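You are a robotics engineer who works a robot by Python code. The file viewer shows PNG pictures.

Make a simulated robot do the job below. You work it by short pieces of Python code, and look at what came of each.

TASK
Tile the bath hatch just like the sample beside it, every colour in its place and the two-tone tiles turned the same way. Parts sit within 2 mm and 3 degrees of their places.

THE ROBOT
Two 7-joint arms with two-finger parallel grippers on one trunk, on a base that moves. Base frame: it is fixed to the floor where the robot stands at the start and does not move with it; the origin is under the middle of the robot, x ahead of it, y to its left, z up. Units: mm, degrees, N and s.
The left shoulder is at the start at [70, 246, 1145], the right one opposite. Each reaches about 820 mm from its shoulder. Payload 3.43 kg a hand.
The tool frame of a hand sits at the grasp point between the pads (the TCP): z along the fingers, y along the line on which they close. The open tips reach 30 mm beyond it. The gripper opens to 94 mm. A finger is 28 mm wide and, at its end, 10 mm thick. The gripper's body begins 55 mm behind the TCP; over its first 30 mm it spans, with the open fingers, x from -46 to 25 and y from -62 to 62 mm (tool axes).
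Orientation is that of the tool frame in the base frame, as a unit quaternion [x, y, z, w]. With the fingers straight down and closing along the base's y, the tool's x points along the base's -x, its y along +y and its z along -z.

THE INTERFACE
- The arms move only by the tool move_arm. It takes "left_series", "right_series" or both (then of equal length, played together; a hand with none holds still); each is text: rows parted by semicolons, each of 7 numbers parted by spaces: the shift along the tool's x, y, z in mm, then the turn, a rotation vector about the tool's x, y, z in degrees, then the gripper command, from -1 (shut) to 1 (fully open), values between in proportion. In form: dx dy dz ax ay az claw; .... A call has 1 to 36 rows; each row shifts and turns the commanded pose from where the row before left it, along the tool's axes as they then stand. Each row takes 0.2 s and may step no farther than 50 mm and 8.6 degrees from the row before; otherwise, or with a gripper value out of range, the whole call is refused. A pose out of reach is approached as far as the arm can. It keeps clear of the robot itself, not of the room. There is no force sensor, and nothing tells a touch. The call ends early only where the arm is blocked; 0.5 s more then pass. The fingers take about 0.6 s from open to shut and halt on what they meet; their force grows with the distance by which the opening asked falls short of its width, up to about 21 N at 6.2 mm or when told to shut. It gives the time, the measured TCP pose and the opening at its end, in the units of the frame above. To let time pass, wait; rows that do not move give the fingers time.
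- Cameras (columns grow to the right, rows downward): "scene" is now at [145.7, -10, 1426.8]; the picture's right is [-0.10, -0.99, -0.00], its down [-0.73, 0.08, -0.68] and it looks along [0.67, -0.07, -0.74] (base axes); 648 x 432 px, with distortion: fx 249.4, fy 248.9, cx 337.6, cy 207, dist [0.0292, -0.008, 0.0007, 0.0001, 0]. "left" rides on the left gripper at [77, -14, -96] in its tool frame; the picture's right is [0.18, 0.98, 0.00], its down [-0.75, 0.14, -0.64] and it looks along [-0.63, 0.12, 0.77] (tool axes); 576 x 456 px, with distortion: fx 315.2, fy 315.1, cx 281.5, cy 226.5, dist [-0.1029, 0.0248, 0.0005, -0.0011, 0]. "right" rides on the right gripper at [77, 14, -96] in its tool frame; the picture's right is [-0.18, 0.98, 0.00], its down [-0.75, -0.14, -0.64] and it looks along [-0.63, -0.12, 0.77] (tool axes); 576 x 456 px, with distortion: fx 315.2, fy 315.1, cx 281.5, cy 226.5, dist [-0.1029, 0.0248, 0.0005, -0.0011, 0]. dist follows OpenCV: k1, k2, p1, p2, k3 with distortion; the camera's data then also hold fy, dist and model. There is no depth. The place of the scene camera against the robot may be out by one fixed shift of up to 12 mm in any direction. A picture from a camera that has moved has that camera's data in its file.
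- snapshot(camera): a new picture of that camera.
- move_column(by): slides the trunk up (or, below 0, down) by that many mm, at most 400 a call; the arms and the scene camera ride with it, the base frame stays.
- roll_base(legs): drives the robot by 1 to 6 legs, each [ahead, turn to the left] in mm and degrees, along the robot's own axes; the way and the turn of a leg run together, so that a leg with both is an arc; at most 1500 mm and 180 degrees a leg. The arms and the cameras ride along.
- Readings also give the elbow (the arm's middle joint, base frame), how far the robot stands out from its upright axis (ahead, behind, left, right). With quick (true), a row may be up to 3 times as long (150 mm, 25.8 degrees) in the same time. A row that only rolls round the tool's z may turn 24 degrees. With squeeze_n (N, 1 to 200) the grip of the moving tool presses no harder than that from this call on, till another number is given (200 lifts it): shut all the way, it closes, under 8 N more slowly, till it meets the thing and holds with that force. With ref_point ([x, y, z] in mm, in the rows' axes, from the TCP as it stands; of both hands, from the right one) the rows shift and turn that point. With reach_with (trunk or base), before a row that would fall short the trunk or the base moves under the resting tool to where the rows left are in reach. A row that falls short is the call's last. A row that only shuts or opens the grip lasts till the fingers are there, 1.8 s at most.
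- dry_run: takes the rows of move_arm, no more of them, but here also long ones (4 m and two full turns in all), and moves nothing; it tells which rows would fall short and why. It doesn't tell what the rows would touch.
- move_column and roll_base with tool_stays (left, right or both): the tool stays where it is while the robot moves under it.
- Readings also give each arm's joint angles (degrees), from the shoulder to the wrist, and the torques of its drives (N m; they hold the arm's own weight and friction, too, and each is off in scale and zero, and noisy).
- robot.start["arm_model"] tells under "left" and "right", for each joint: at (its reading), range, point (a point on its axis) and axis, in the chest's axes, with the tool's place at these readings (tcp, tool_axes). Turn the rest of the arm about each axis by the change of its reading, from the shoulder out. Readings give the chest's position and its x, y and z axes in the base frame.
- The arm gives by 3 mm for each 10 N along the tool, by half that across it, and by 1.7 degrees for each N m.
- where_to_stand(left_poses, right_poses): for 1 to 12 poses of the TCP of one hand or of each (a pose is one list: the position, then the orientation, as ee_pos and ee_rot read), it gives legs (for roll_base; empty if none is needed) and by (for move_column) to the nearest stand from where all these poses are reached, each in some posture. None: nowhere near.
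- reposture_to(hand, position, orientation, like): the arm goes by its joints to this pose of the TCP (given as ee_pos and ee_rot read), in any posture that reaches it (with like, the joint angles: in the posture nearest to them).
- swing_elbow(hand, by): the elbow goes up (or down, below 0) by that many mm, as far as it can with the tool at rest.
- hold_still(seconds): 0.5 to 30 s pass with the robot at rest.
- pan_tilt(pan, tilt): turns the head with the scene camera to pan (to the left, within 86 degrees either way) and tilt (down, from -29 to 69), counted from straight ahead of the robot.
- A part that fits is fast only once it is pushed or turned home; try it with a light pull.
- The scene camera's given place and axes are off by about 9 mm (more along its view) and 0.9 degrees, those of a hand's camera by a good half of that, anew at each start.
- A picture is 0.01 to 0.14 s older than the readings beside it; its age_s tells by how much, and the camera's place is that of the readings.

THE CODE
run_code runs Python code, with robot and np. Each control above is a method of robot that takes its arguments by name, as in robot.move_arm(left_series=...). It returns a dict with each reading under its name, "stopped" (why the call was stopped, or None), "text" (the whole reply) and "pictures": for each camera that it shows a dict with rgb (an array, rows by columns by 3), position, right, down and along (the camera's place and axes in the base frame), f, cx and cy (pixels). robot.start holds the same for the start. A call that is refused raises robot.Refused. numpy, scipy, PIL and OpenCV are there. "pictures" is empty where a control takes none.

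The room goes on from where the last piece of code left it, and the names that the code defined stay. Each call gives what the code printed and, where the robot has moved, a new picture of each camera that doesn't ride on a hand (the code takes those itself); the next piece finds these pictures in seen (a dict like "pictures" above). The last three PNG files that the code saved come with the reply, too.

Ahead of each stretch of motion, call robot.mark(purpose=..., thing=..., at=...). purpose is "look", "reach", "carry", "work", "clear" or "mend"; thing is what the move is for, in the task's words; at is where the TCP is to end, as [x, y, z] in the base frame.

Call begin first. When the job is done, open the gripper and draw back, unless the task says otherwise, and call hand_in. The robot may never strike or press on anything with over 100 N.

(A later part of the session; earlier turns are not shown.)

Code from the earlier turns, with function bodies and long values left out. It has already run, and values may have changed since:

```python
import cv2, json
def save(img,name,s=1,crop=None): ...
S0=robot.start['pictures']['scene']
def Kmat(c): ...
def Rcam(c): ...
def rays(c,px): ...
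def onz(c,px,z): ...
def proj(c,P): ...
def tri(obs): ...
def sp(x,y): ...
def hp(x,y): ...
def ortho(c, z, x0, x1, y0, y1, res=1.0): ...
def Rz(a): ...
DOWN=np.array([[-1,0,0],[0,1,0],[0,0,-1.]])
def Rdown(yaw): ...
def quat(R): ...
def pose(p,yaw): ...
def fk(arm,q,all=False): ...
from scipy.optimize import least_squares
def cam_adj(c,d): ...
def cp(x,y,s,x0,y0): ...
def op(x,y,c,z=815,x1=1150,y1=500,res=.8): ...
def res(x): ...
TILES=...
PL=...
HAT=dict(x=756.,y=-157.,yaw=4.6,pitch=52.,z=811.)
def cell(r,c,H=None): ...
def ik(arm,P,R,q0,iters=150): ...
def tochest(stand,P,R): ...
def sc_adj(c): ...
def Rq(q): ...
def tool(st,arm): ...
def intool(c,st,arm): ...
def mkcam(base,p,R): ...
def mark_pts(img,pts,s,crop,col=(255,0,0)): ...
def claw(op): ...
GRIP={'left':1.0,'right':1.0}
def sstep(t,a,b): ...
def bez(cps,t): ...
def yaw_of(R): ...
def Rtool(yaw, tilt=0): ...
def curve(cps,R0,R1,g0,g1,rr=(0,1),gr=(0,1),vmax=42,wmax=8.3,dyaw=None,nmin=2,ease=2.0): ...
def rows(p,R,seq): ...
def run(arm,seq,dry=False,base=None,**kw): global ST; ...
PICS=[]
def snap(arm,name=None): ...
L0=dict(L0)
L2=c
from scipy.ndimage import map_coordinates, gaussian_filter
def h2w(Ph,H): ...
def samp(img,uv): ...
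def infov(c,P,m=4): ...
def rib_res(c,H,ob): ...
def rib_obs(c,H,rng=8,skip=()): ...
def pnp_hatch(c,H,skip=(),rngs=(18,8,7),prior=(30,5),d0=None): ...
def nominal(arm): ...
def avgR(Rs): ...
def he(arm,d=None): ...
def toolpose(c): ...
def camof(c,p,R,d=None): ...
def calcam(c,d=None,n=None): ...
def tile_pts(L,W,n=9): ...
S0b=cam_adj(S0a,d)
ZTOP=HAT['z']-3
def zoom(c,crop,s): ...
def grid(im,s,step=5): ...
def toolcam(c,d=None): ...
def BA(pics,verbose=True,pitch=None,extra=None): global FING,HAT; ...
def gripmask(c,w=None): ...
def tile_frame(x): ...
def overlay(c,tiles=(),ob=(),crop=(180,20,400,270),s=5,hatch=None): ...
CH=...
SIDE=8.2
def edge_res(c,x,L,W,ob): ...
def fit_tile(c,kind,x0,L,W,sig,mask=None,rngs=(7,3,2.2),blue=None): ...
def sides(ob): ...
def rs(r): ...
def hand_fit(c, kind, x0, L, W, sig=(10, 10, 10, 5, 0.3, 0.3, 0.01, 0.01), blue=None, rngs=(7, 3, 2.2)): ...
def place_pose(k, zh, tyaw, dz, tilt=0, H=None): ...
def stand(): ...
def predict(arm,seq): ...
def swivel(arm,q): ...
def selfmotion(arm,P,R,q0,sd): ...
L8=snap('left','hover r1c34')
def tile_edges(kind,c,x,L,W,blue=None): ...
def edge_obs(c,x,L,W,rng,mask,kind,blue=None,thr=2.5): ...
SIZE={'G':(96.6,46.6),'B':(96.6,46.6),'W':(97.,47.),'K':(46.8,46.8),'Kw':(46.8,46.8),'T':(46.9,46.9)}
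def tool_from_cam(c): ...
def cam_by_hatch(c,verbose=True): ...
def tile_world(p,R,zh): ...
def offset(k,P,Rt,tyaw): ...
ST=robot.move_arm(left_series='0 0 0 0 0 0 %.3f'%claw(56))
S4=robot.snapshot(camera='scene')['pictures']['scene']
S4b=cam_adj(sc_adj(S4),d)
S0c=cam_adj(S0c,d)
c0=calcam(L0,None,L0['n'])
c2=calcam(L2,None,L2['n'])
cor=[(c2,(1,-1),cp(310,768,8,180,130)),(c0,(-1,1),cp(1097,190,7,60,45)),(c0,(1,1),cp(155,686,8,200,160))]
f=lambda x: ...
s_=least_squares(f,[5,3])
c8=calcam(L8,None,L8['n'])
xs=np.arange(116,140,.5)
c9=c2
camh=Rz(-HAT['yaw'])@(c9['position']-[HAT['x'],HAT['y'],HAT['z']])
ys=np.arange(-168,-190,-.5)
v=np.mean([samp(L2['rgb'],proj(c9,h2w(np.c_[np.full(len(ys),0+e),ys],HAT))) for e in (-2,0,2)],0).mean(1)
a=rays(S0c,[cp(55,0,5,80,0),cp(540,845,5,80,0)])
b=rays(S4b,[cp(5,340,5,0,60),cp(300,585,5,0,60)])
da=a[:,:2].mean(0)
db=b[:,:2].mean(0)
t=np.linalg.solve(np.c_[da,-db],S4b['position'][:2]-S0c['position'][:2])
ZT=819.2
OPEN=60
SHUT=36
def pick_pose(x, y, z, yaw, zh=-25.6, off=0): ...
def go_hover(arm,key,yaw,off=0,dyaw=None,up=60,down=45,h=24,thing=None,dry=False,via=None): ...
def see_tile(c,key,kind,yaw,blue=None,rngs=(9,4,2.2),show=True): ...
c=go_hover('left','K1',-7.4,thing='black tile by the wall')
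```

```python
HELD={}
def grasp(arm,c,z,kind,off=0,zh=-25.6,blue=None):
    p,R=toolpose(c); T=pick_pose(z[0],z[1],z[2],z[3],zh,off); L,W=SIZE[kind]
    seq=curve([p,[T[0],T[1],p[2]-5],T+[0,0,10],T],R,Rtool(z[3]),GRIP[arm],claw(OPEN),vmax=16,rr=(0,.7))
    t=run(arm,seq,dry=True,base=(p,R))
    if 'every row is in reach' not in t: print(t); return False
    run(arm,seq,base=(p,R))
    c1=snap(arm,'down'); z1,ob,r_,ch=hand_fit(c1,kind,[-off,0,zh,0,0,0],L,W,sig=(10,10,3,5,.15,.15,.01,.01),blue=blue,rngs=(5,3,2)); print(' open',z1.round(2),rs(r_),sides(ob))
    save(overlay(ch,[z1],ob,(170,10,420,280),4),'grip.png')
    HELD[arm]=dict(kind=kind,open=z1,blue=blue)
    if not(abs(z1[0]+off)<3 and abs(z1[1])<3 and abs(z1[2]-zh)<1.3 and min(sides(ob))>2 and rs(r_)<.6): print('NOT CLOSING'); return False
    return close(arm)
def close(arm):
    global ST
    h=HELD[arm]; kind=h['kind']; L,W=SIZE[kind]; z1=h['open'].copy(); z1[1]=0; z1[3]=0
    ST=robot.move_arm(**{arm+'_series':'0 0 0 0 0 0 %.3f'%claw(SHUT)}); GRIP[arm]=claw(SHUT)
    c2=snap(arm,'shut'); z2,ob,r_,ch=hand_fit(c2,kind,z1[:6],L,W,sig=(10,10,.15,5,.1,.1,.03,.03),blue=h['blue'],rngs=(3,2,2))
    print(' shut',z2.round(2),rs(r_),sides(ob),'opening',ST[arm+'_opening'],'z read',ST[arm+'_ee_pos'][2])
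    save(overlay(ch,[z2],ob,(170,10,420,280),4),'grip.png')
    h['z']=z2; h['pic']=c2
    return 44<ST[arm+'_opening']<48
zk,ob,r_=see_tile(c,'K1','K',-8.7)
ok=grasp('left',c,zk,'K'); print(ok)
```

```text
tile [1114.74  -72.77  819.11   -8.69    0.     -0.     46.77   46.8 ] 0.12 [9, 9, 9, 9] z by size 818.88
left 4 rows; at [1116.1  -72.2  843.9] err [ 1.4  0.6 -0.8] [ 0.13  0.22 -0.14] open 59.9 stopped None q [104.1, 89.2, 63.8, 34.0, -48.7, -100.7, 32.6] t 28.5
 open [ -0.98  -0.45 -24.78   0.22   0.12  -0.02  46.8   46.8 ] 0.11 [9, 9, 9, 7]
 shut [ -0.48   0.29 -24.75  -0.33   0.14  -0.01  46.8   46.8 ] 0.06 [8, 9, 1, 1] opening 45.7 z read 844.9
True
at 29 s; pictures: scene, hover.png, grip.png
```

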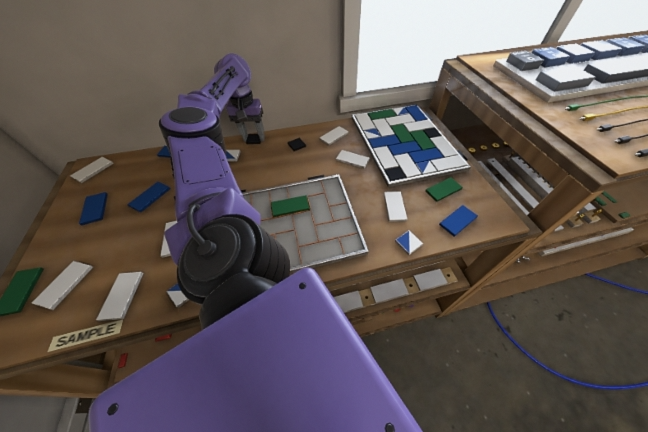

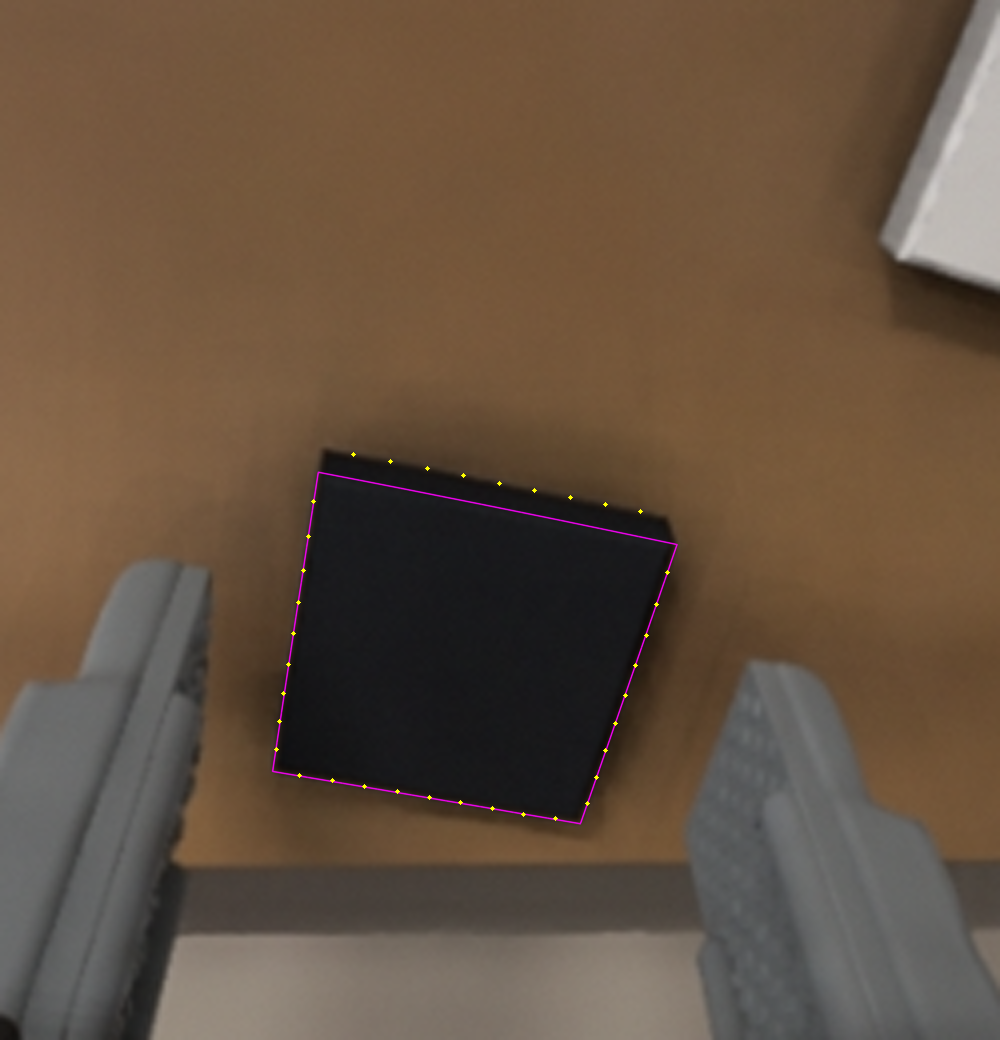

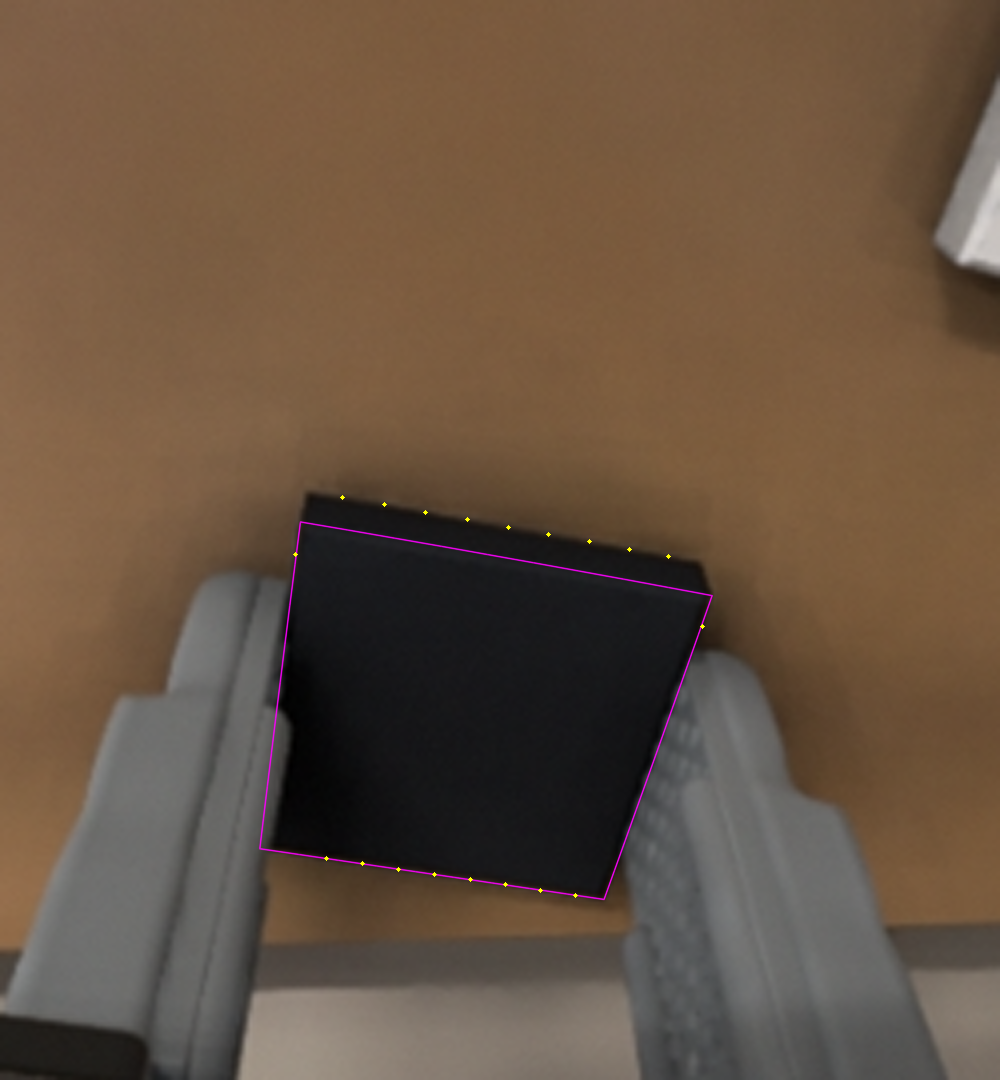

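```python
SEAT=6.8
PLACED={'r1c34':dict(kind='G',tyaw=-90,blue=None,e=np.array([0.0,0.08,SEAT,-.33]))}
def placed_x(k):
    t=PLACED[k]; P=h2w(np.array([[(2-PL[k][0])*HAT['pitch']+t['e'][0],(3-PL[k][1])*HAT['pitch']+t['e'][1],t['e'][2]]]),HAT)[0]
    return np.r_[P,HAT['yaw']+t['tyaw']+t['e'][3],0,0]
def set_obs(c,x,L,W,rng,mask,kind,blue=None):
    # top edges of a tile that lies in the hatch: first fall of its own colour, from inside
    p,R=tile_frame(x); offs=np.arange(-rng,rng+.01,.1); out=[]; cam=R.T@(np.array(c['position'])-p)
    imf=c.setdefault('imf',[c['rgb'][...,i].astype(float) for i in range(3)])
    E=tile_edges('T' if kind=='T' else 'W',c,x,L,W,blue)
    for fr,off,n,ch,mode in E:
        a=fr*[L/2,W/2,1]+off; t=np.cross([0,0,1],n); v_=cam-a
        if kind!='T': ch=kind
        if kind=='K' and v_@n>0: continue
        if np.hypot(*v_[:2])>1.25*v_[2]: continue
        P=np.array([(a+offs[:,None]*n+t*e)@R.T+p for e in (-1.5,-.75,0,.75,1.5)])
        if not infov(c,P[2,[0,-1]],2).all(): continue
        uv=proj(c,P.reshape(-1,3)).reshape(5,-1,2); iu=uv[2].round().astype(int)
        if mask is not None and mask[iu[:,1],iu[:,0]].any(): continue
        v=np.stack([map_coordinates(im,[uv[...,1],uv[...,0]],order=1,mode='nearest').mean(0) for im in imf],-1)
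        pxs=np.linalg.norm(uv[2,-1]-uv[2,0])/(2*rng); k=max(1,int(round(1/(pxs*.1))))
        val=gaussian_filter(CH[ch](v),.5*k,mode='nearest'); g=-np.gradient(val)*k
        if ch in 'GB' and val[0]<15: continue
        pk=[i for i in range(2,len(g)-2) if g[i]>=g[i-1] and g[i]>g[i+1] and g[i]>max(5,.5*g.max())]
        if not pk: continue
        i=pk[0]; lo=i; hi=i
        while lo>0 and g[lo-1]>.6*g[i] and g[lo-1]<=g[lo]: lo-=1
        while hi<len(g)-1 and g[hi+1]>.6*g[i] and g[hi+1]<=g[hi]: hi+=1
        w=g[lo:hi+1]-.6*g[i]; m=(w*offs[lo:hi+1]).sum()/w.sum()
        out.append((fr,n,proj(c,(a+m*n)@R.T+p)[0],off,g[i]))
    return out
def fullmask(c,zh=None):
    m=gripmask(c)
    if zh is not None:
        t,Rc=he(c['arm']); ch=mkcam(c,DOWN@t,DOWN@Rc); p,R=tile_frame(zh[:6]); L,W=zh[6:8]
        P=np.array([[a*(L/2+1),b*(W/2+1),z] for a in (1,-1) for b in (1,-1) for z in (1,-SIDE)])@R.T+p
        cv2.fillConvexPoly(m,cv2.convexHull(proj(ch,P).round().astype(np.int32)),1)
    return m
rho=lambda r,s=.25:np.sign(r)*np.sqrt(2*(np.sqrt(1+(r/s)**2)-1))
def cam_by_hatch(c,zh=None,skip=(),verbose=True,use_tiles=True,use_ribs=True,prior=(.8,.1)):
    c0=calcam(c); c0['arm']=c['arm']; mask=fullmask(c,zh); d=np.zeros(6); full=set(PLACED)|set(skip)
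    for rng,rt in ((9,3.5),(7,2.2),(7,1.8)):
        cc=cam_adj(c0,d)
        ob=[o for o in rib_obs(cc,HAT,rng,full) if not mask[int(round(o[2][1])),int(round(o[2][0]))]] if use_ribs else []
        tob=[]
        for k,t in PLACED.items():
            if k in skip or not use_tiles: continue
            x=placed_x(k); L,W=SIZE[t['kind']]
            if np.hypot(*(x[:2]-cc['position'][:2]))>260: continue
            o=set_obs(cc,x,L,W,rt,mask,t['kind'],t['blue'])
            if len(o)>3: tob.append((x,L,W,o))
        def parts(d):
            cc=cam_adj(c0,d); return (rib_res(cc,HAT,ob) if ob else np.zeros(0)),(np.concatenate([edge_res(cc,*t) for t in tob]) if tob else np.zeros(0))
        def f(d):
            a,b=parts(d); return np.r_[rho(a)*.6,rho(b,.4)*.3,d[:3]/prior[0],d[3:]/prior[1]]
        s_=least_squares(f,d); d=s_.x
    a,b=parts(d); c['ob']=ob; c['tob']=[o for t in tob for o in t[3]]
    if verbose: print(' hatch fit',d.round(2),'ribs',len(a),rs(a) if len(a) else '', 'tile edges',len(b),rs(b) if len(b) else '')
    return cam_adj(c0,d)
def held_fit(arm,c):
    h=HELD[arm]; z0=h['z'].copy(); L,W=SIZE[h['kind']]
    z,ob,r_,ch=hand_fit(c,h['kind'],z0[:6],L,W,sig=(.3,.1,.05,.15,.03,.03,.1,.1),blue=h['blue'],rngs=(2.5,1.8))
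    print(' in hand',z.round(2),'moved',(z-z0)[:4].round(2),rs(r_),sides(ob))
    return z,ob,r_,ch
def measure(arm,k,tyaw,name='m.png'):
    c=snap(arm,'over '+k); z,ob,r_,ch=held_fit(arm,c); z[4:6]=0
    cc=cam_by_hatch(c,z); p,R=tool_from_cam(cc); e=offset(k,*tile_world(p,R,z),tyaw)
    print(' OFFSET',e,'lean',np.degrees(R[:2,2]).round(2))
    save(overlay(ch,[z],ob+c['ob']+c['tob'],(60,0,540,290),3),name)
    return dict(c=c,z=z,p=p,R=R,e=e,res=rs(r_),n=sides(ob))
def carry(arm,k,tyaw,dyaw=None,up=70,down=55,dz=20,thing=None,dry=False,via=None):
    z=HELD[arm]['z'].copy(); z[4:6]=0
    T,RT=place_pose(k,z,tyaw,dz); p,R=tool(ST,arm)
    cps=[p,p+[0,0,up*.5],p+[0,0,up]]+([np.array(via)] if via is not None else [])+[T+[0,0,down],T+[0,0,down*.5],T]
    seq=curve(cps,R,RT,GRIP[arm],GRIP[arm],rr=(.15,.88),dyaw=dyaw)
    t=run(arm,seq,dry=True)
    if dry or 'every row is in reach' not in t: print(len(seq),t); return None
    robot.mark(purpose='carry',thing=thing or k,at=(T-[0,0,dz-8]).round(1).tolist())
    r=run(arm,seq); print(' elbow',r[arm+'_elbow'])
    return measure(arm,k,tyaw)
def lower(arm,k,tyaw,m,dz):
    T,RT=place_pose(k,m['z'],tyaw,dz); p=m['p']
    seq=curve([p,[T[0],T[1],p[2]],[T[0],T[1],(p[2]+T[2])/2],T],m['R'],RT,GRIP[arm],GRIP[arm],vmax=9,rr=(0,.6))
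    run(arm,seq,base=(p,m['R']))
    return measure(arm,k,tyaw,'m2.png')
m=carry('left','r0c3',0,thing='black tile to its place in the hatch')
```

```text
left 11 rows; at [ 832.9 -144.3  870.2] err [-0.1 -0.5  1. ] [-0.12  0.22 -0.45] open 45.7 stopped None q [104.0, 135.5, 80.8, 128.3, -56.7, -119.3, 103.9] t 31.8
 elbow [639.7, 125.7, 1024.8]
 in hand [ -0.54   0.29 -24.76  -0.3    0.14  -0.01  46.71  46.76] moved [-0.06 -0.   -0.01  0.03] 0.07 [8, 9, 1, 1]
 hatch fit [ 0.15 -0.95 -0.26 -0.02  0.05 -0.08] ribs 40 0.08 tile edges 46 0.24
 OFFSET [-0.09 -1.   20.6  -0.25] lean [-0.19 -0.08]
at 32 s; pictures: scene, m.png
```

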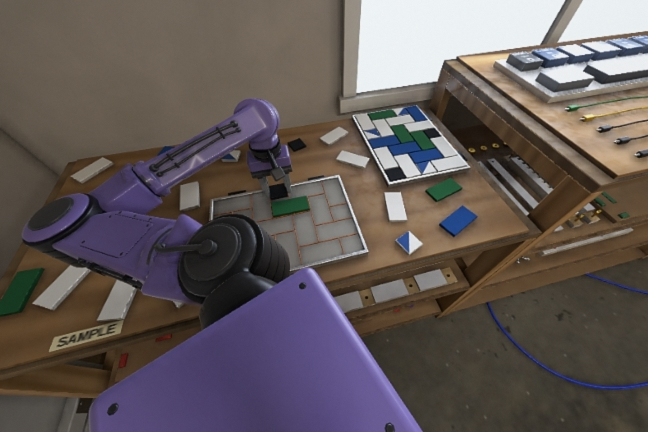

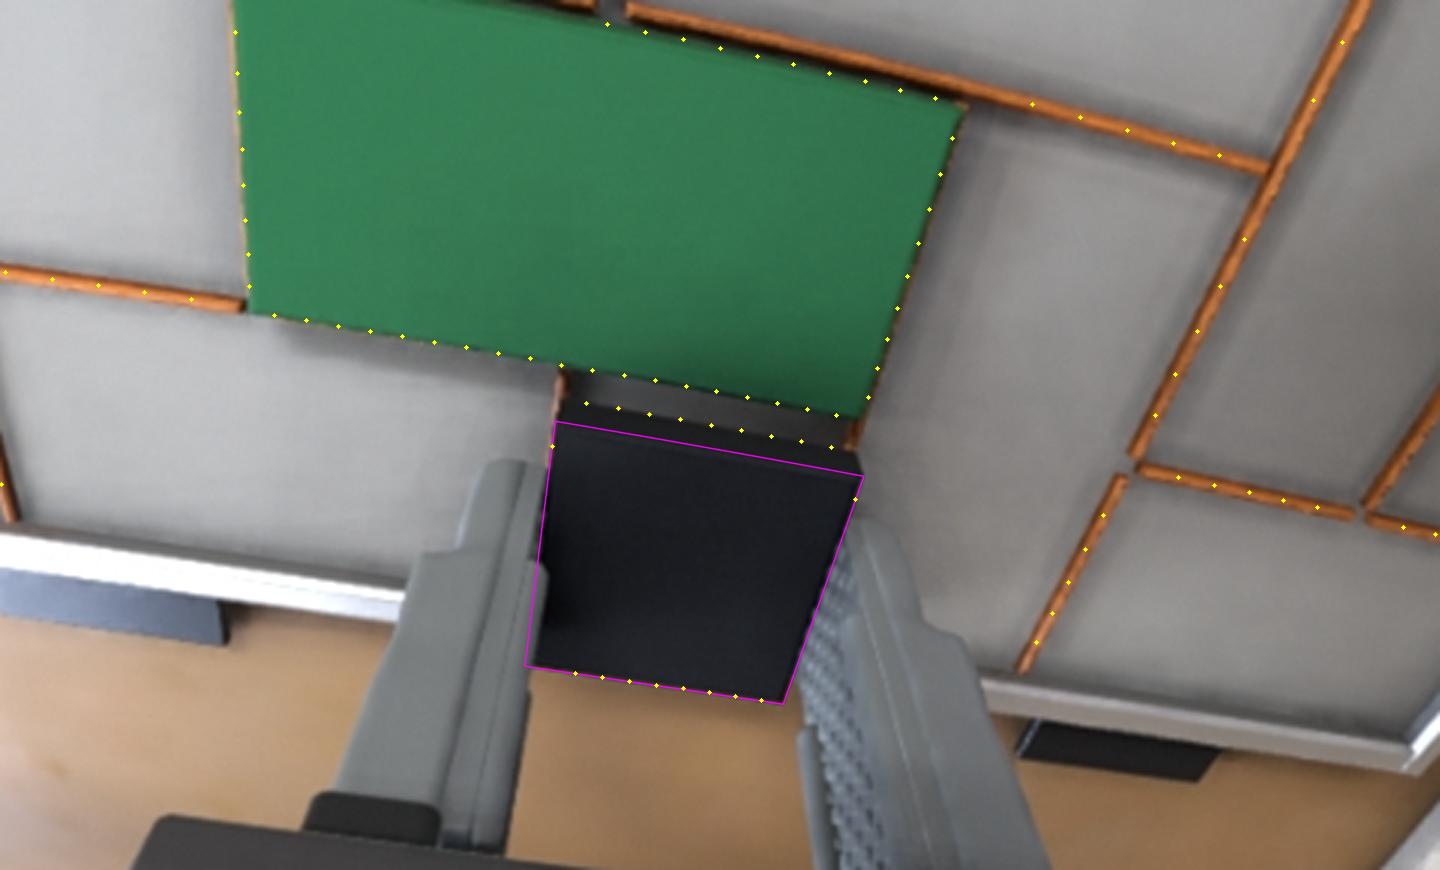

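```python
def fit_placed(c,cc,k,zh=None,free=(2,2,2,2,1.5,1.5),verbose=True):
    t=PLACED[k]; x0=placed_x(k); L,W=SIZE[t['kind']]; x=x0.copy(); mask=fullmask(c,zh)
    for rng in (3,1.8):
        ob=set_obs(cc,x,L,W,rng,mask,t['kind'],t['blue'])
        if len(ob)<8: return None
        s_=least_squares(lambda x:np.r_[rho(edge_res(cc,x,L,W,ob)),(x-x0)/free],x); x=s_.x
    p,R=tile_frame(x); e=offset(k,p,R,t['tyaw'])
    if verbose: print(' placed',k,e,'tilt',x[4:6].round(2),rs(edge_res(cc,x,L,W,ob)),sides(ob))
    return e,x,ob
cc=cam_by_hatch(m['c'],m['z'],use_tiles=False); fit_placed(m['c'],cc,'r1c34',m['z']); fit_placed(m['c'],cc,'r1c34',m['z'],free=(2,2,2,2,.01,.01))
m=lower('left','r0c3',0,m,9.3)
```

```text
hatch fit [ 0.1  -0.85 -0.28 -0.02  0.02 -0.09] ribs 40 0.07 tile edges 0 
 placed r1c34 [ 0.08  0.22  6.06 -0.11] tilt [0.44 0.75] 0.13 [8, 9, 19, 10]
 placed r1c34 [ 0.1   0.34  6.13 -0.15] tilt [0. 0.] 0.26 [8, 9, 19, 10]
left 4 rows; at [ 832.3 -145.5  859.3] err [-0.7 -1.7  0.8] [-0.12  0.11  0.27] open 45.7 stopped None q [104.6, 136.0, 78.6, 128.2, -59.3, -117.6, 103.1] t 33.2
 in hand [ -0.68   0.22 -24.75  -0.36   0.14  -0.01  46.83  46.85] moved [-0.2  -0.07  0.   -0.03] 0.09 [8, 9, 1, 1]
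 hatch fit [ 0.32  0.93 -0.04  0.    0.07  0.07] ribs 34 0.08 tile edges 37 0.43
 OFFSET [-0.82 -0.53  9.48  0.22] lean [-0.16  0.02]
at 33 s; pictures: scene, m2.png
```

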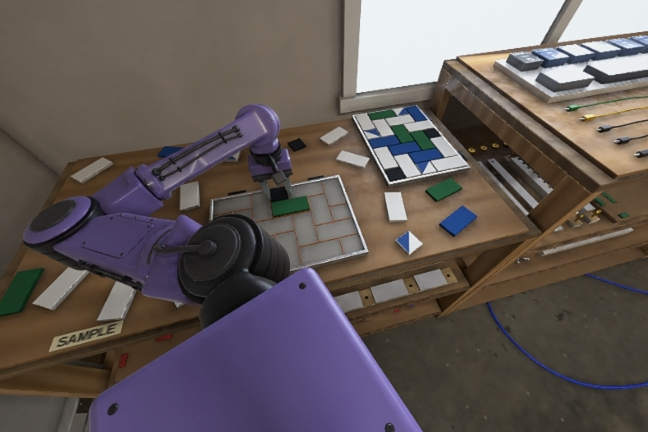

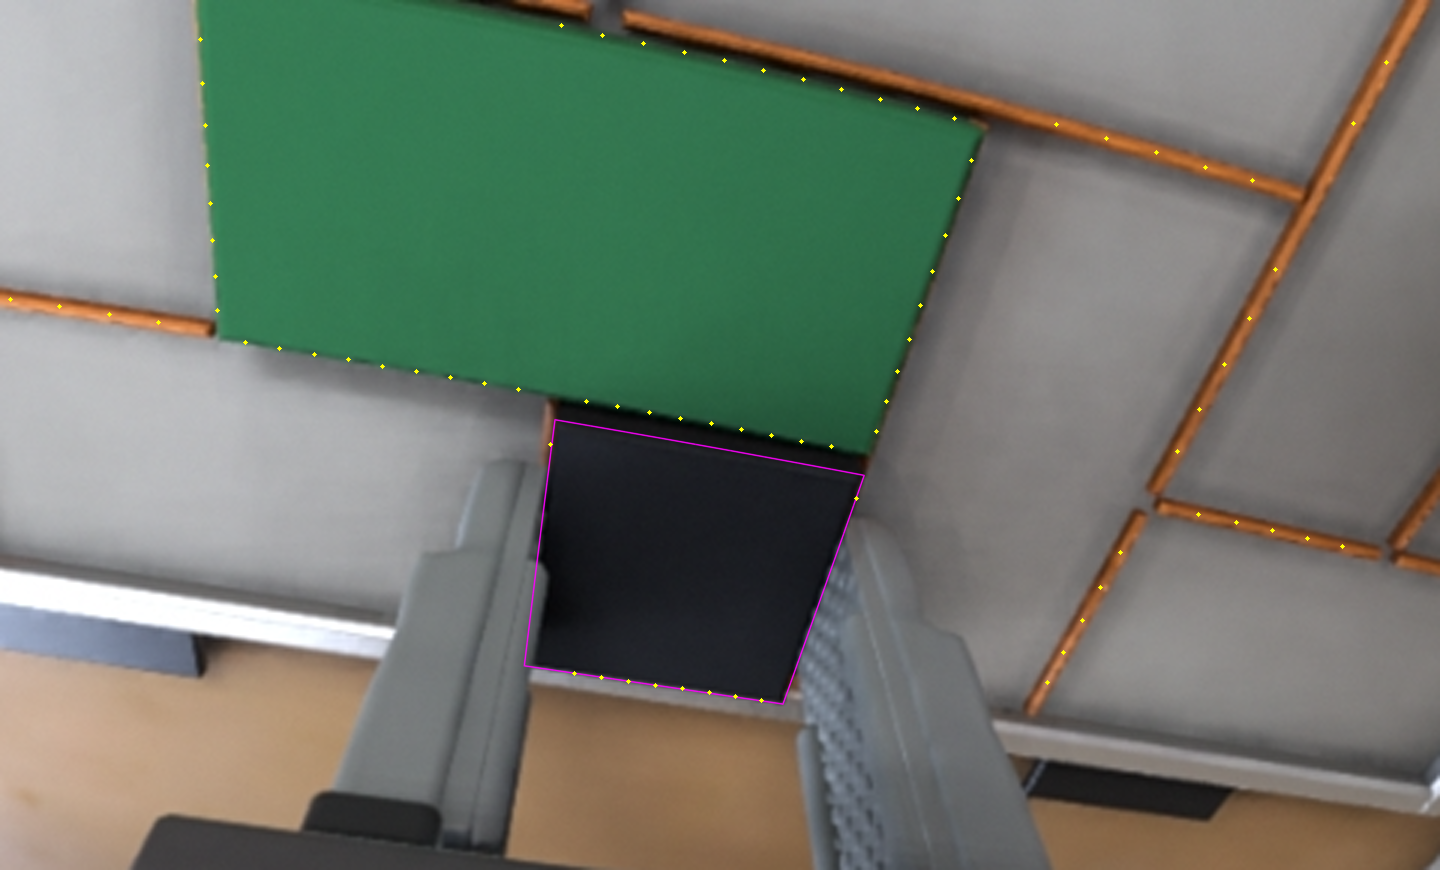

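```python
SEAT=6.2; PLACED['r1c34']['e']=np.array([.05,.2,SEAT,-.2])
def release(arm,k,tyaw,m,dz,gain=1.,blue=None,op=55):
    global ST
    h=HELD[arm]; T,RT=place_pose(k,m['z'],tyaw,dz); p=m['p']; T[:2]=p[:2]+gain*(T[:2]-p[:2])
    seq=[(np.r_[T[:2],p[2]+.25*(T[2]-p[2])],RT,GRIP[arm]),(T,RT,GRIP[arm])]
    run(arm,seq,base=(p,m['R']))
    return measure(arm,k,tyaw,'m2.png')
def let_go(arm,k,tyaw,op=55):
    global ST
    h=HELD[arm]
    robot.mark(purpose='clear',thing='tile set in the hatch',at=list(ST[arm+'_ee_pos']))
    ST=robot.move_arm(**{arm+'_series':'0 0 0 0 0 0 %.3f'%claw(op)}); GRIP[arm]=claw(op)
    PLACED[k]=dict(kind=h['kind'],tyaw=tyaw,blue=h['blue'],e=np.array([0,0,SEAT,0.]))
    return check(arm,k)
def check(arm,k):
    c=snap(arm,'released '+k); t=PLACED[k]
    cc=cam_by_hatch(c,skip=(k,)); p,R=tool_from_cam(cc); print(' tips over rib plane',round(p[2]-30-HAT['z'],2),'opening',ST[arm+'_opening'])
    o=fit_placed(c,cc,k,free=(2,2,1,2,.7,.7)); o2=fit_placed(c,cc,k,free=(2,2,.01,2,.01,.01))
    if o2 is not None and np.abs(o2[0][:2]).max()<1: t['e']=np.r_[o2[0][:2],SEAT,o2[0][3]]
    save(overlay(cc,[np.r_[placed_x(k),SIZE[t['kind']]]],(o[2] if o else [])+c['ob']+c['tob'],(170,40,430,280),5),'rel.png')
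    return c
m['z'][0]=-.54; m['z'][1]=.25
m=release('left','r0c3',0,m,7.8)
if np.abs(m['e'][:2]).max()<.8: c=let_go('left','r0c3',0)
```

```text
left 2 rows; at [ 832.8 -143.2  857.4] err [-0.2  0.6  0.4] [-0.12  0.22  0.2 ] open 45.7 stopped None q [104.7, 136.1, 78.3, 128.1, -59.5, -117.4, 102.7] t 33.9
 in hand [ -0.74   0.22 -24.74  -0.11   0.13  -0.01  46.9   46.85] moved [-0.25 -0.08  0.01  0.22] 0.21 [8, 9, 1, 1]
 hatch fit [-0.17 -0.64 -0.23 -0.    0.05 -0.04] ribs 35 0.13 tile edges 37 0.27
 OFFSET [-0.03  0.4   8.24  0.4 ] lean [-0.2  -0.05]
 hatch fit [-0.25 -0.63 -0.54  0.    0.05 -0.04] ribs 35 0.12 tile edges 46 0.45
 tips over rib plane 2.36 opening 54.6
 placed r0c3 [-1.19 -0.65  8.02  0.2 ] tilt [0.47 0.11] 0.09 [9, 0, 2, 1]
 placed r0c3 [ 0.15 -0.18  6.2   0.3 ] tilt [0. 0.] 0.09 [9, 0, 2, 3]
at 35 s; pictures: scene, m2.png, rel.png
```

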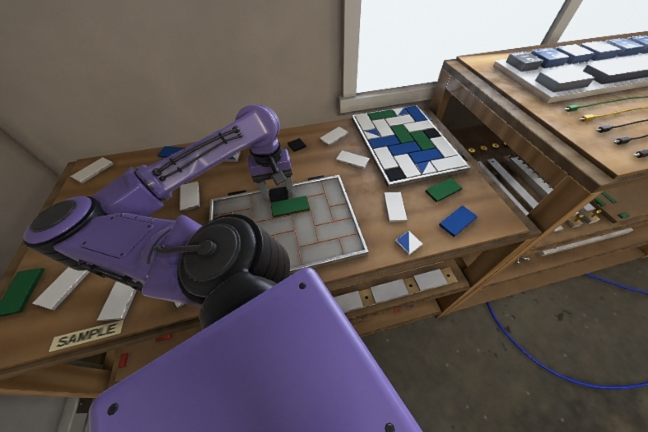

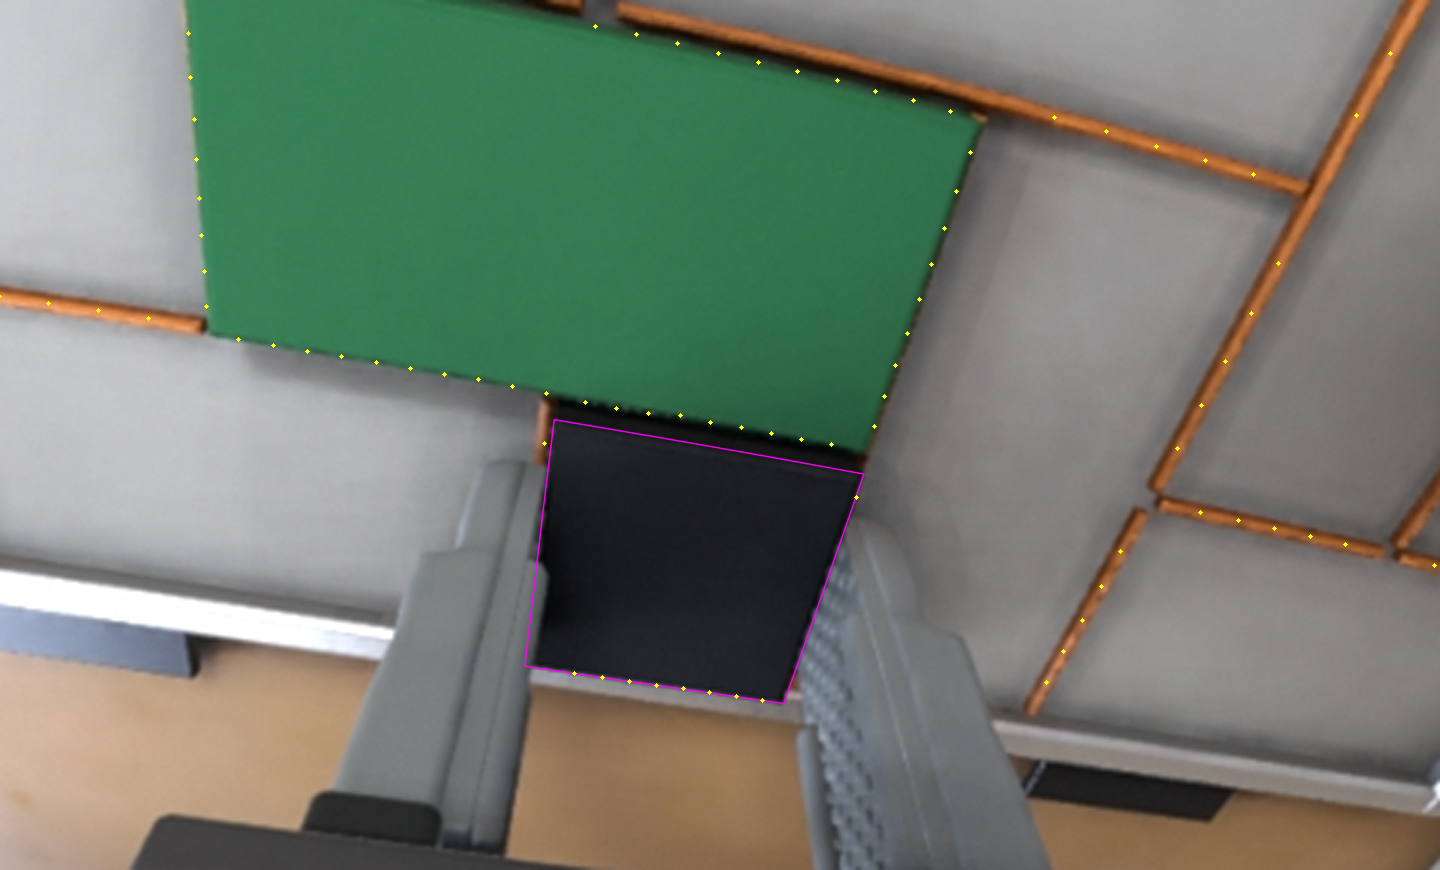

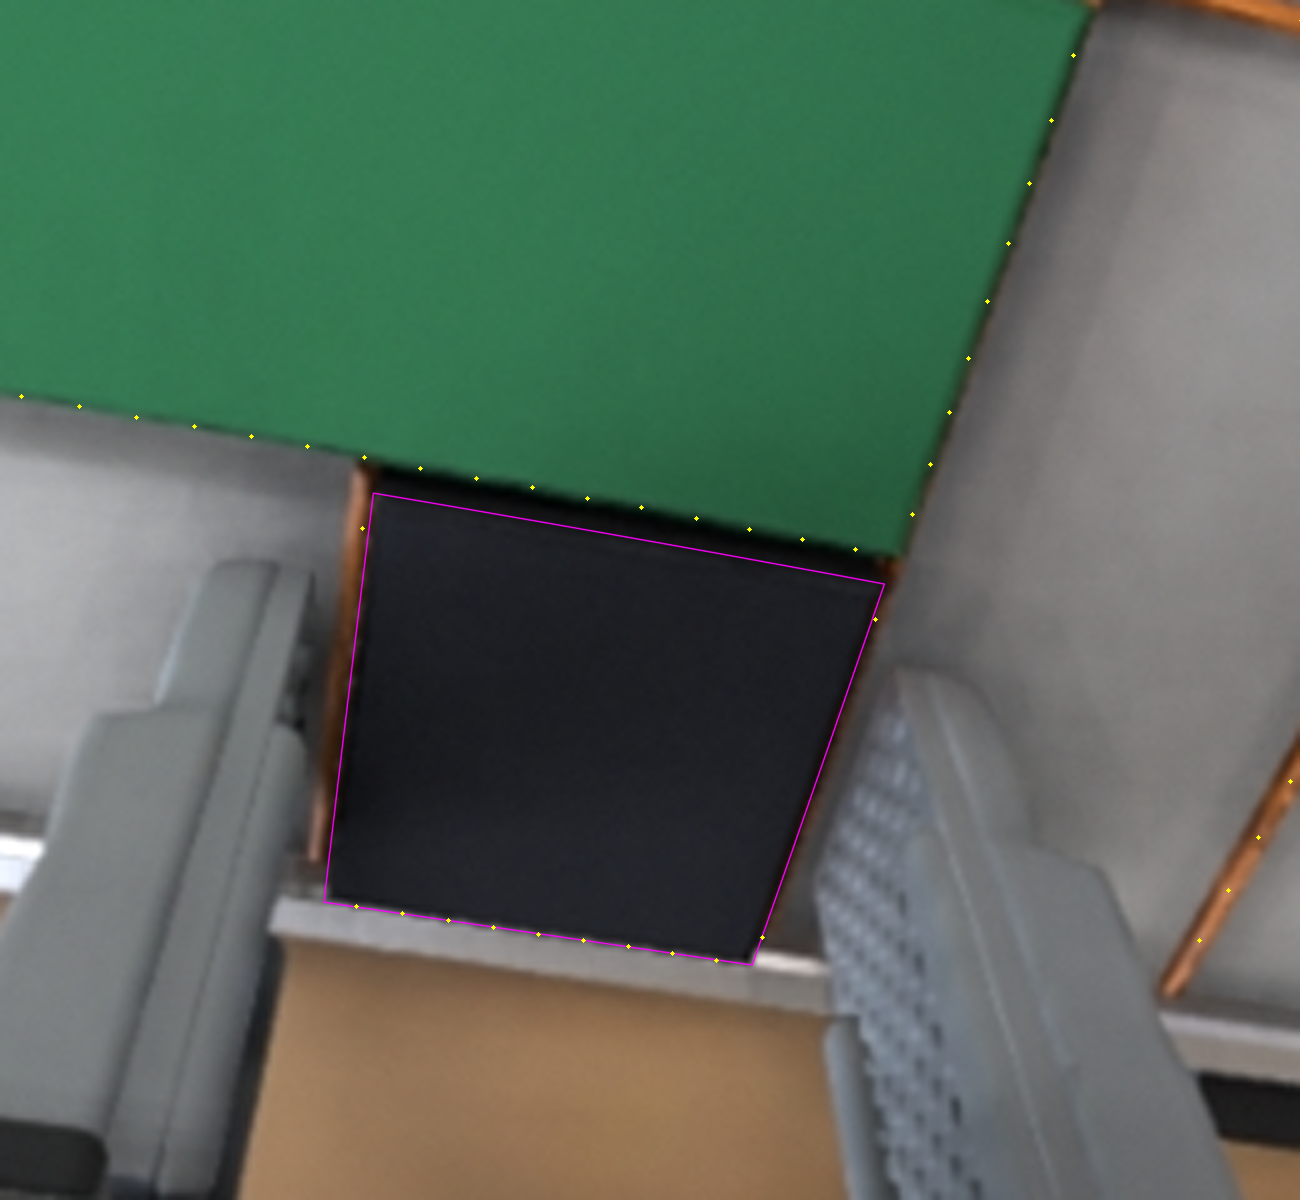

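```python
TILES['T2']=(1040.3,1.3,-10.45)
c=go_hover('left','T2',-10.45,thing='far two-tone tile')
if c:
    z,ob,r_=see_tile(c,'T2','T',-10.45,blue=(-1,1),rngs=(5,3,2.2))
    if rs(r_)<.4 and min(sides(ob))>4: ok=grasp('left',c,z,'T',blue=(-1,1),zh=-25.9); print(ok)
```

```text
left 9 rows; at [1040.8    1.6  870.2] err [0.5 0.3 1.4] [ 0.1  -0.12 -0.45] open 63.8 stopped None q [121.8, 118.2, 78.5, 68.2, -66.9, -123.9, 48.2] t 36.9
 elbow [714.9, 63.9, 1011.3]
 tile [1039.73    1.34  818.97  -10.59    0.     -0.     46.83   46.89] 0.24 [8, 8, 8, 8] z by size 817.98
left 4 rows; at [1038.8    2.6  844.1] err [-0.9  1.3 -0.8] [-0.03 -0.34  0.49] open 59.6 stopped None q [122.5, 119.7, 74.7, 68.7, -69.4, -118.8, 46.1] t 38.2
 open [  1.07  -0.22 -26.6   -0.15   0.23   0.04  46.9   46.9 ] 0.19 [8, 8, 8, 8]
 shut [  1.13   0.3  -26.58   0.22   0.21   0.04  46.9   46.9 ] 0.03 [7, 8, 0, 0] opening 45.9 z read 843.9
True
at 39 s; pictures: scene, hover.png, grip.png
```

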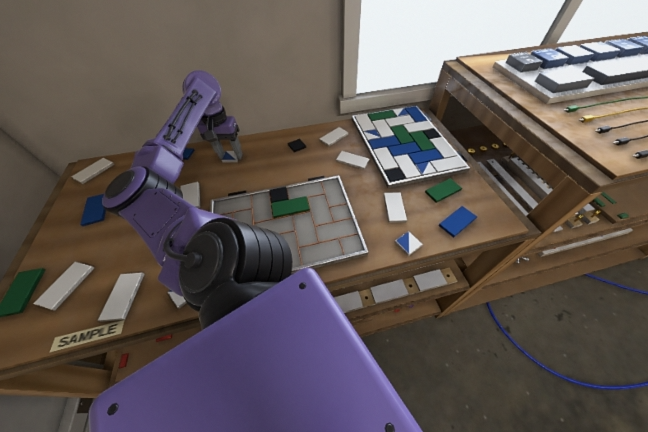

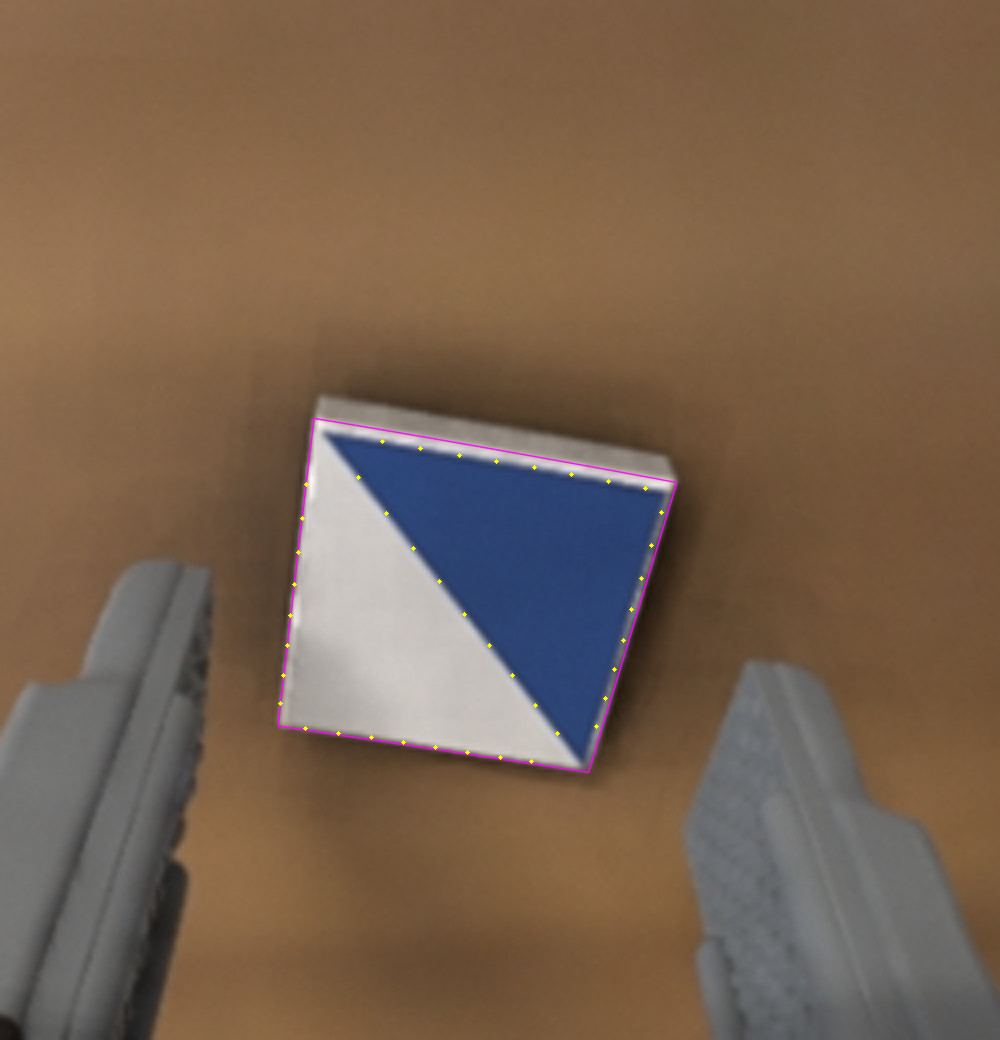

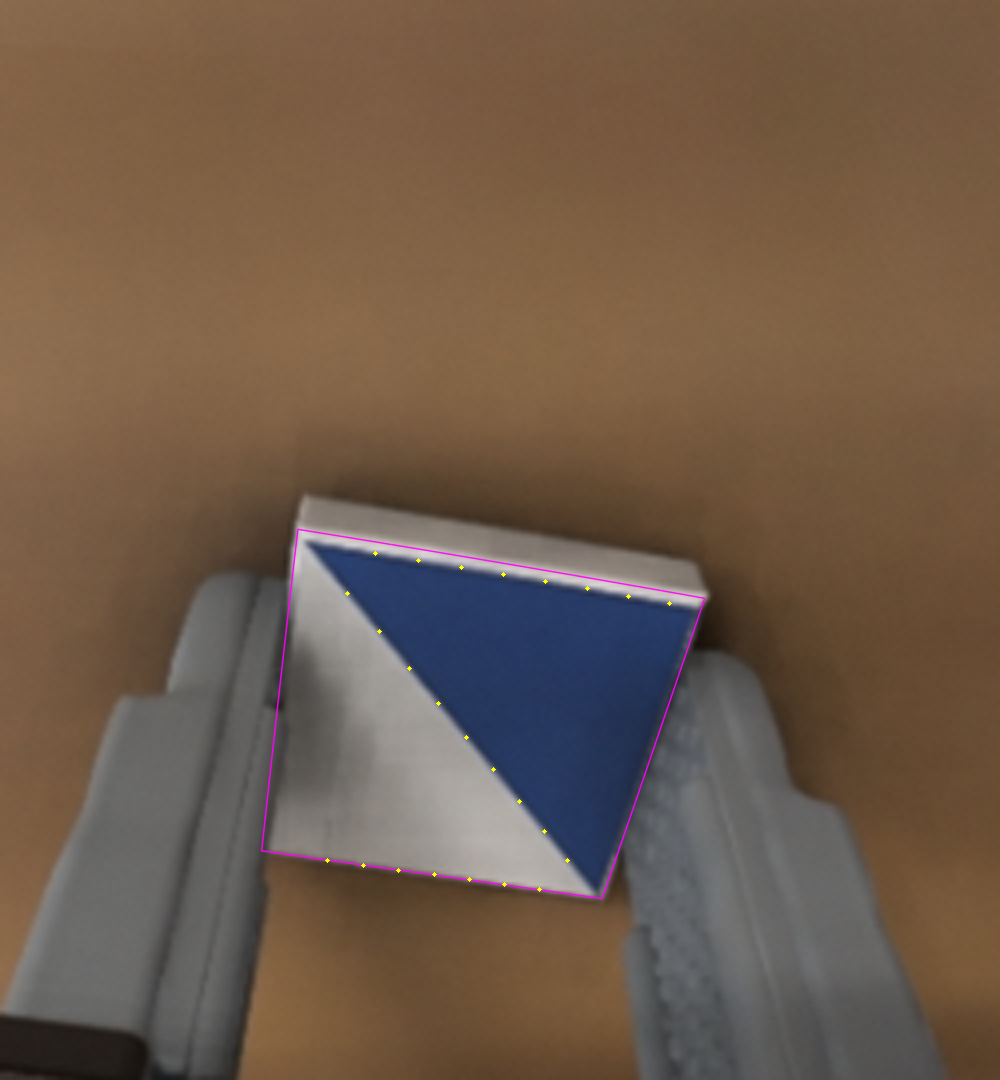

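```python
SIZE['T']=(46.65,46.65)
def refit_held(arm,c_open,c_shut,verbose=True):
    h=HELD[arm]; kind=h['kind']; L,W=SIZE[kind]
    z1,ob,r_,ch=hand_fit(c_open,kind,np.r_[h['open'][:4],0,0],L,W,sig=(10,10,3,5,.05,.05,.01,.01),blue=h['blue'],rngs=(3,2))
    zr=ZT-np.mean([toolpose(c)[0][2] for c in (c_open,c_shut)]); zz=.5*(z1[2]+zr)
    x0=np.r_[z1[0],.2,zz,0,0,0]
    z2,ob,r_,ch=hand_fit(c_shut,kind,x0,L,W,sig=(10,.1,.01,.2,.01,.01,.3,.1),blue=h['blue'],rngs=(3,2,2))
    if verbose: print(' depth by size',z1[2].round(2),'by bench',zr.round(2),'-> held',z2.round(2),rs(r_),sides(ob))
    h['z']=z2; h['pic']=c_shut; h['size']=z2[6:8]
    return z2,ob,r_,ch
def close(arm):
    global ST
    h=HELD[arm]; c1=PICS[-1]
    ST=robot.move_arm(**{arm+'_series':'0 0 0 0 0 0 %.3f'%claw(SHUT)}); GRIP[arm]=claw(SHUT)
    c2=snap(arm,'shut'); z2,ob,r_,ch=refit_held(arm,c1,c2); print(' opening',ST[arm+'_opening'])
    save(overlay(ch,[z2],ob,(190,40,400,280),3),'grip.png')
    return 44<ST[arm+'_opening']<48
def held_fit(arm,c):
    h=HELD[arm]; z0=h['z'].copy(); L,W=z0[6:8]
    z,ob,r_,ch=hand_fit(c,h['kind'],z0[:6],L,W,sig=(.3,.1,.02,.15,.02,.02,.1,.1),blue=h['blue'],rngs=(2.2,1.6))
    d=(z-z0)[:4]; print(' in hand moved',d.round(2),rs(r_),sides(ob))
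    if np.abs(d).max()<.45: z=z0
    return z,ob,r_,ch
refit_held('left',PICS[-2],PICS[-1])
m=carry('left','r2c6',0,thing='two-tone tile to its place in the hatch')
```

```text
depth by size -26.08 by bench -25.28 -> held [  0.53   0.17 -25.68   0.17   0.    -0.    46.49  46.67] 0.06 [7, 8, 0, 0]
left 14 rows; at [ 741.2 -299.9  872.8] err [-1.6  0.4  2.6] [-0.12  0.11 -0.53] open 45.9 stopped None q [95.4, 106.5, 83.0, 136.1, -57.0, -109.1, 134.2] t 42.0
 elbow [747.4, 38.7, 1060.5]
 in hand moved [ 0.03 -0.05  0.   -0.01] 0.05 [7, 8, 0, 0]
 hatch fit [-0.63 -0.55 -0.28 -0.    0.01 -0.03] ribs 71 0.08 tile edges 10 1.52
 OFFSET [-2.1   0.63 22.28 -0.51] lean [-0.19 -0.08]
at 42 s; pictures: scene, m.png
```

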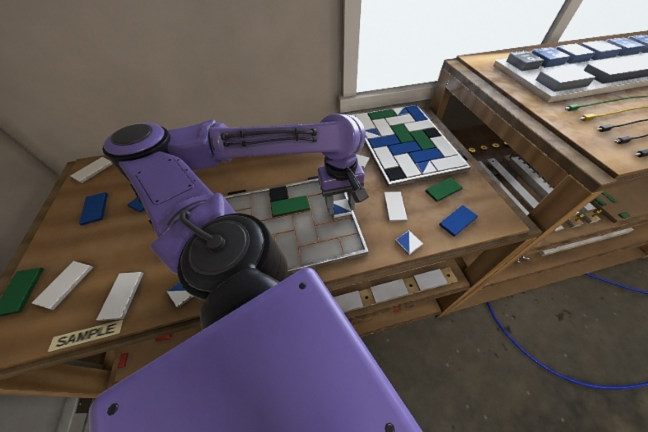

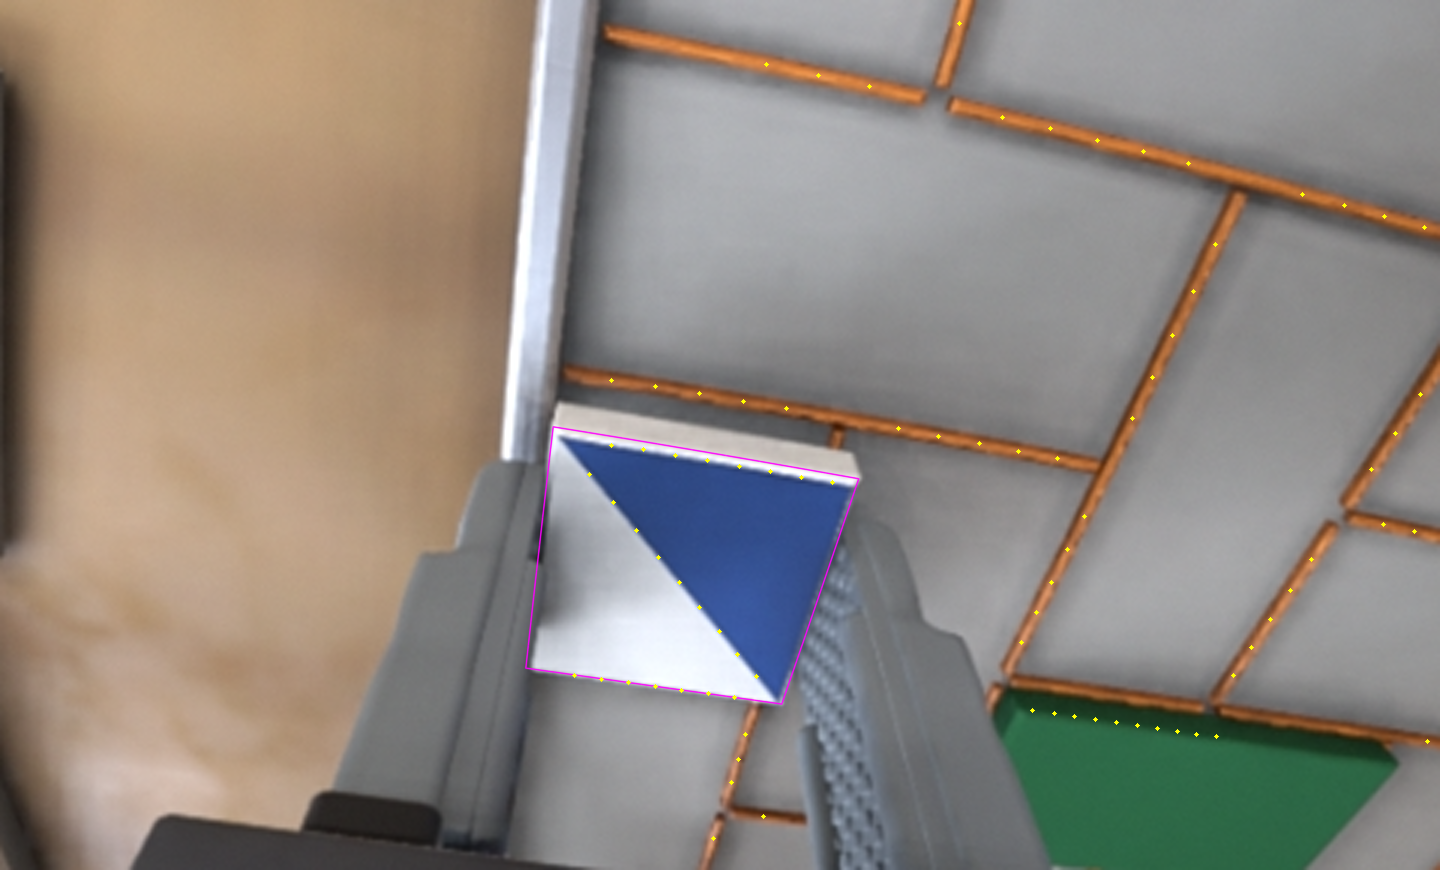

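```python
def place(arm,k,tyaw,m,dz,tol=.6,dlast=1.):
    m=lower(arm,k,tyaw,m,dz)
    half=HELD[arm]['z'][6]/2
    err=lambda m:np.abs(m['e'][:2]).max()+np.radians(abs(m['e'][3]))*half*.5
    if err(m)>tol or m['e'][2]>dz+1.2:
        m=release(arm,k,tyaw,m,min(m['e'][2],dz)-dlast,gain=.9)
    if err(m)<tol+.35: let_go(arm,k,tyaw); return None
    print('NOT RELEASED'); return m
m=place('left','r2c6',0,m,8.9)
```

```text
left 4 rows; at [ 743.7 -300.3  861.2] err [0.9 0.  2.1] [0.11 0.12 0.05] open 45.9 stopped None q [94.8, 105.8, 81.1, 135.2, -60.0, -106.8, 133.6] t 43.2
 in hand moved [ 0.01 -0.05  0.    0.01] 0.07 [7, 8, 0, 0]
 hatch fit [-0.96 -1.07 -0.45 -0.1   0.13 -0.03] ribs 63 0.1 tile edges 4 1.6
 OFFSET [ 0.41 -0.73 10.24  0.13] lean [0.01 0.28]
left 2 rows; at [ 743.7 -300.   860.9] err [0.9 0.4 2.8] [-0.46 -0.02 -0.07] open 45.9 stopped None q [94.9, 106.4, 80.9, 135.5, -60.7, -105.9, 132.9] t 44.0
 in hand moved [ 0.03 -0.09  0.   -0.04] 0.11 [7, 8, 0, 0]
 hatch fit [-0.84 -0.31 -0.53 -0.04  0.09 -0.05] ribs 59 0.1 tile edges 6 1.64
 OFFSET [ 0.38 -0.54  9.58  0.09] lean [ 0.09 -0.38]
 hatch fit [-0.33 -0.96 -0.89 -0.03  0.01 -0.02] ribs 55 0.14 tile edges 0 
 tips over rib plane 5.08 opening 54.5
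 placed r2c6 [ 0.13 -0.23  6.7  -0.28] tilt [ 0.06 -0.29] 0.24 [8, 8, 2, 2]
 placed r2c6 [ 0.44 -0.16  6.2  -0.11] tilt [-0. -0.] 0.29 [8, 8, 2, 2]
at 45 s; pictures: scene, m2.png, rel.png
```

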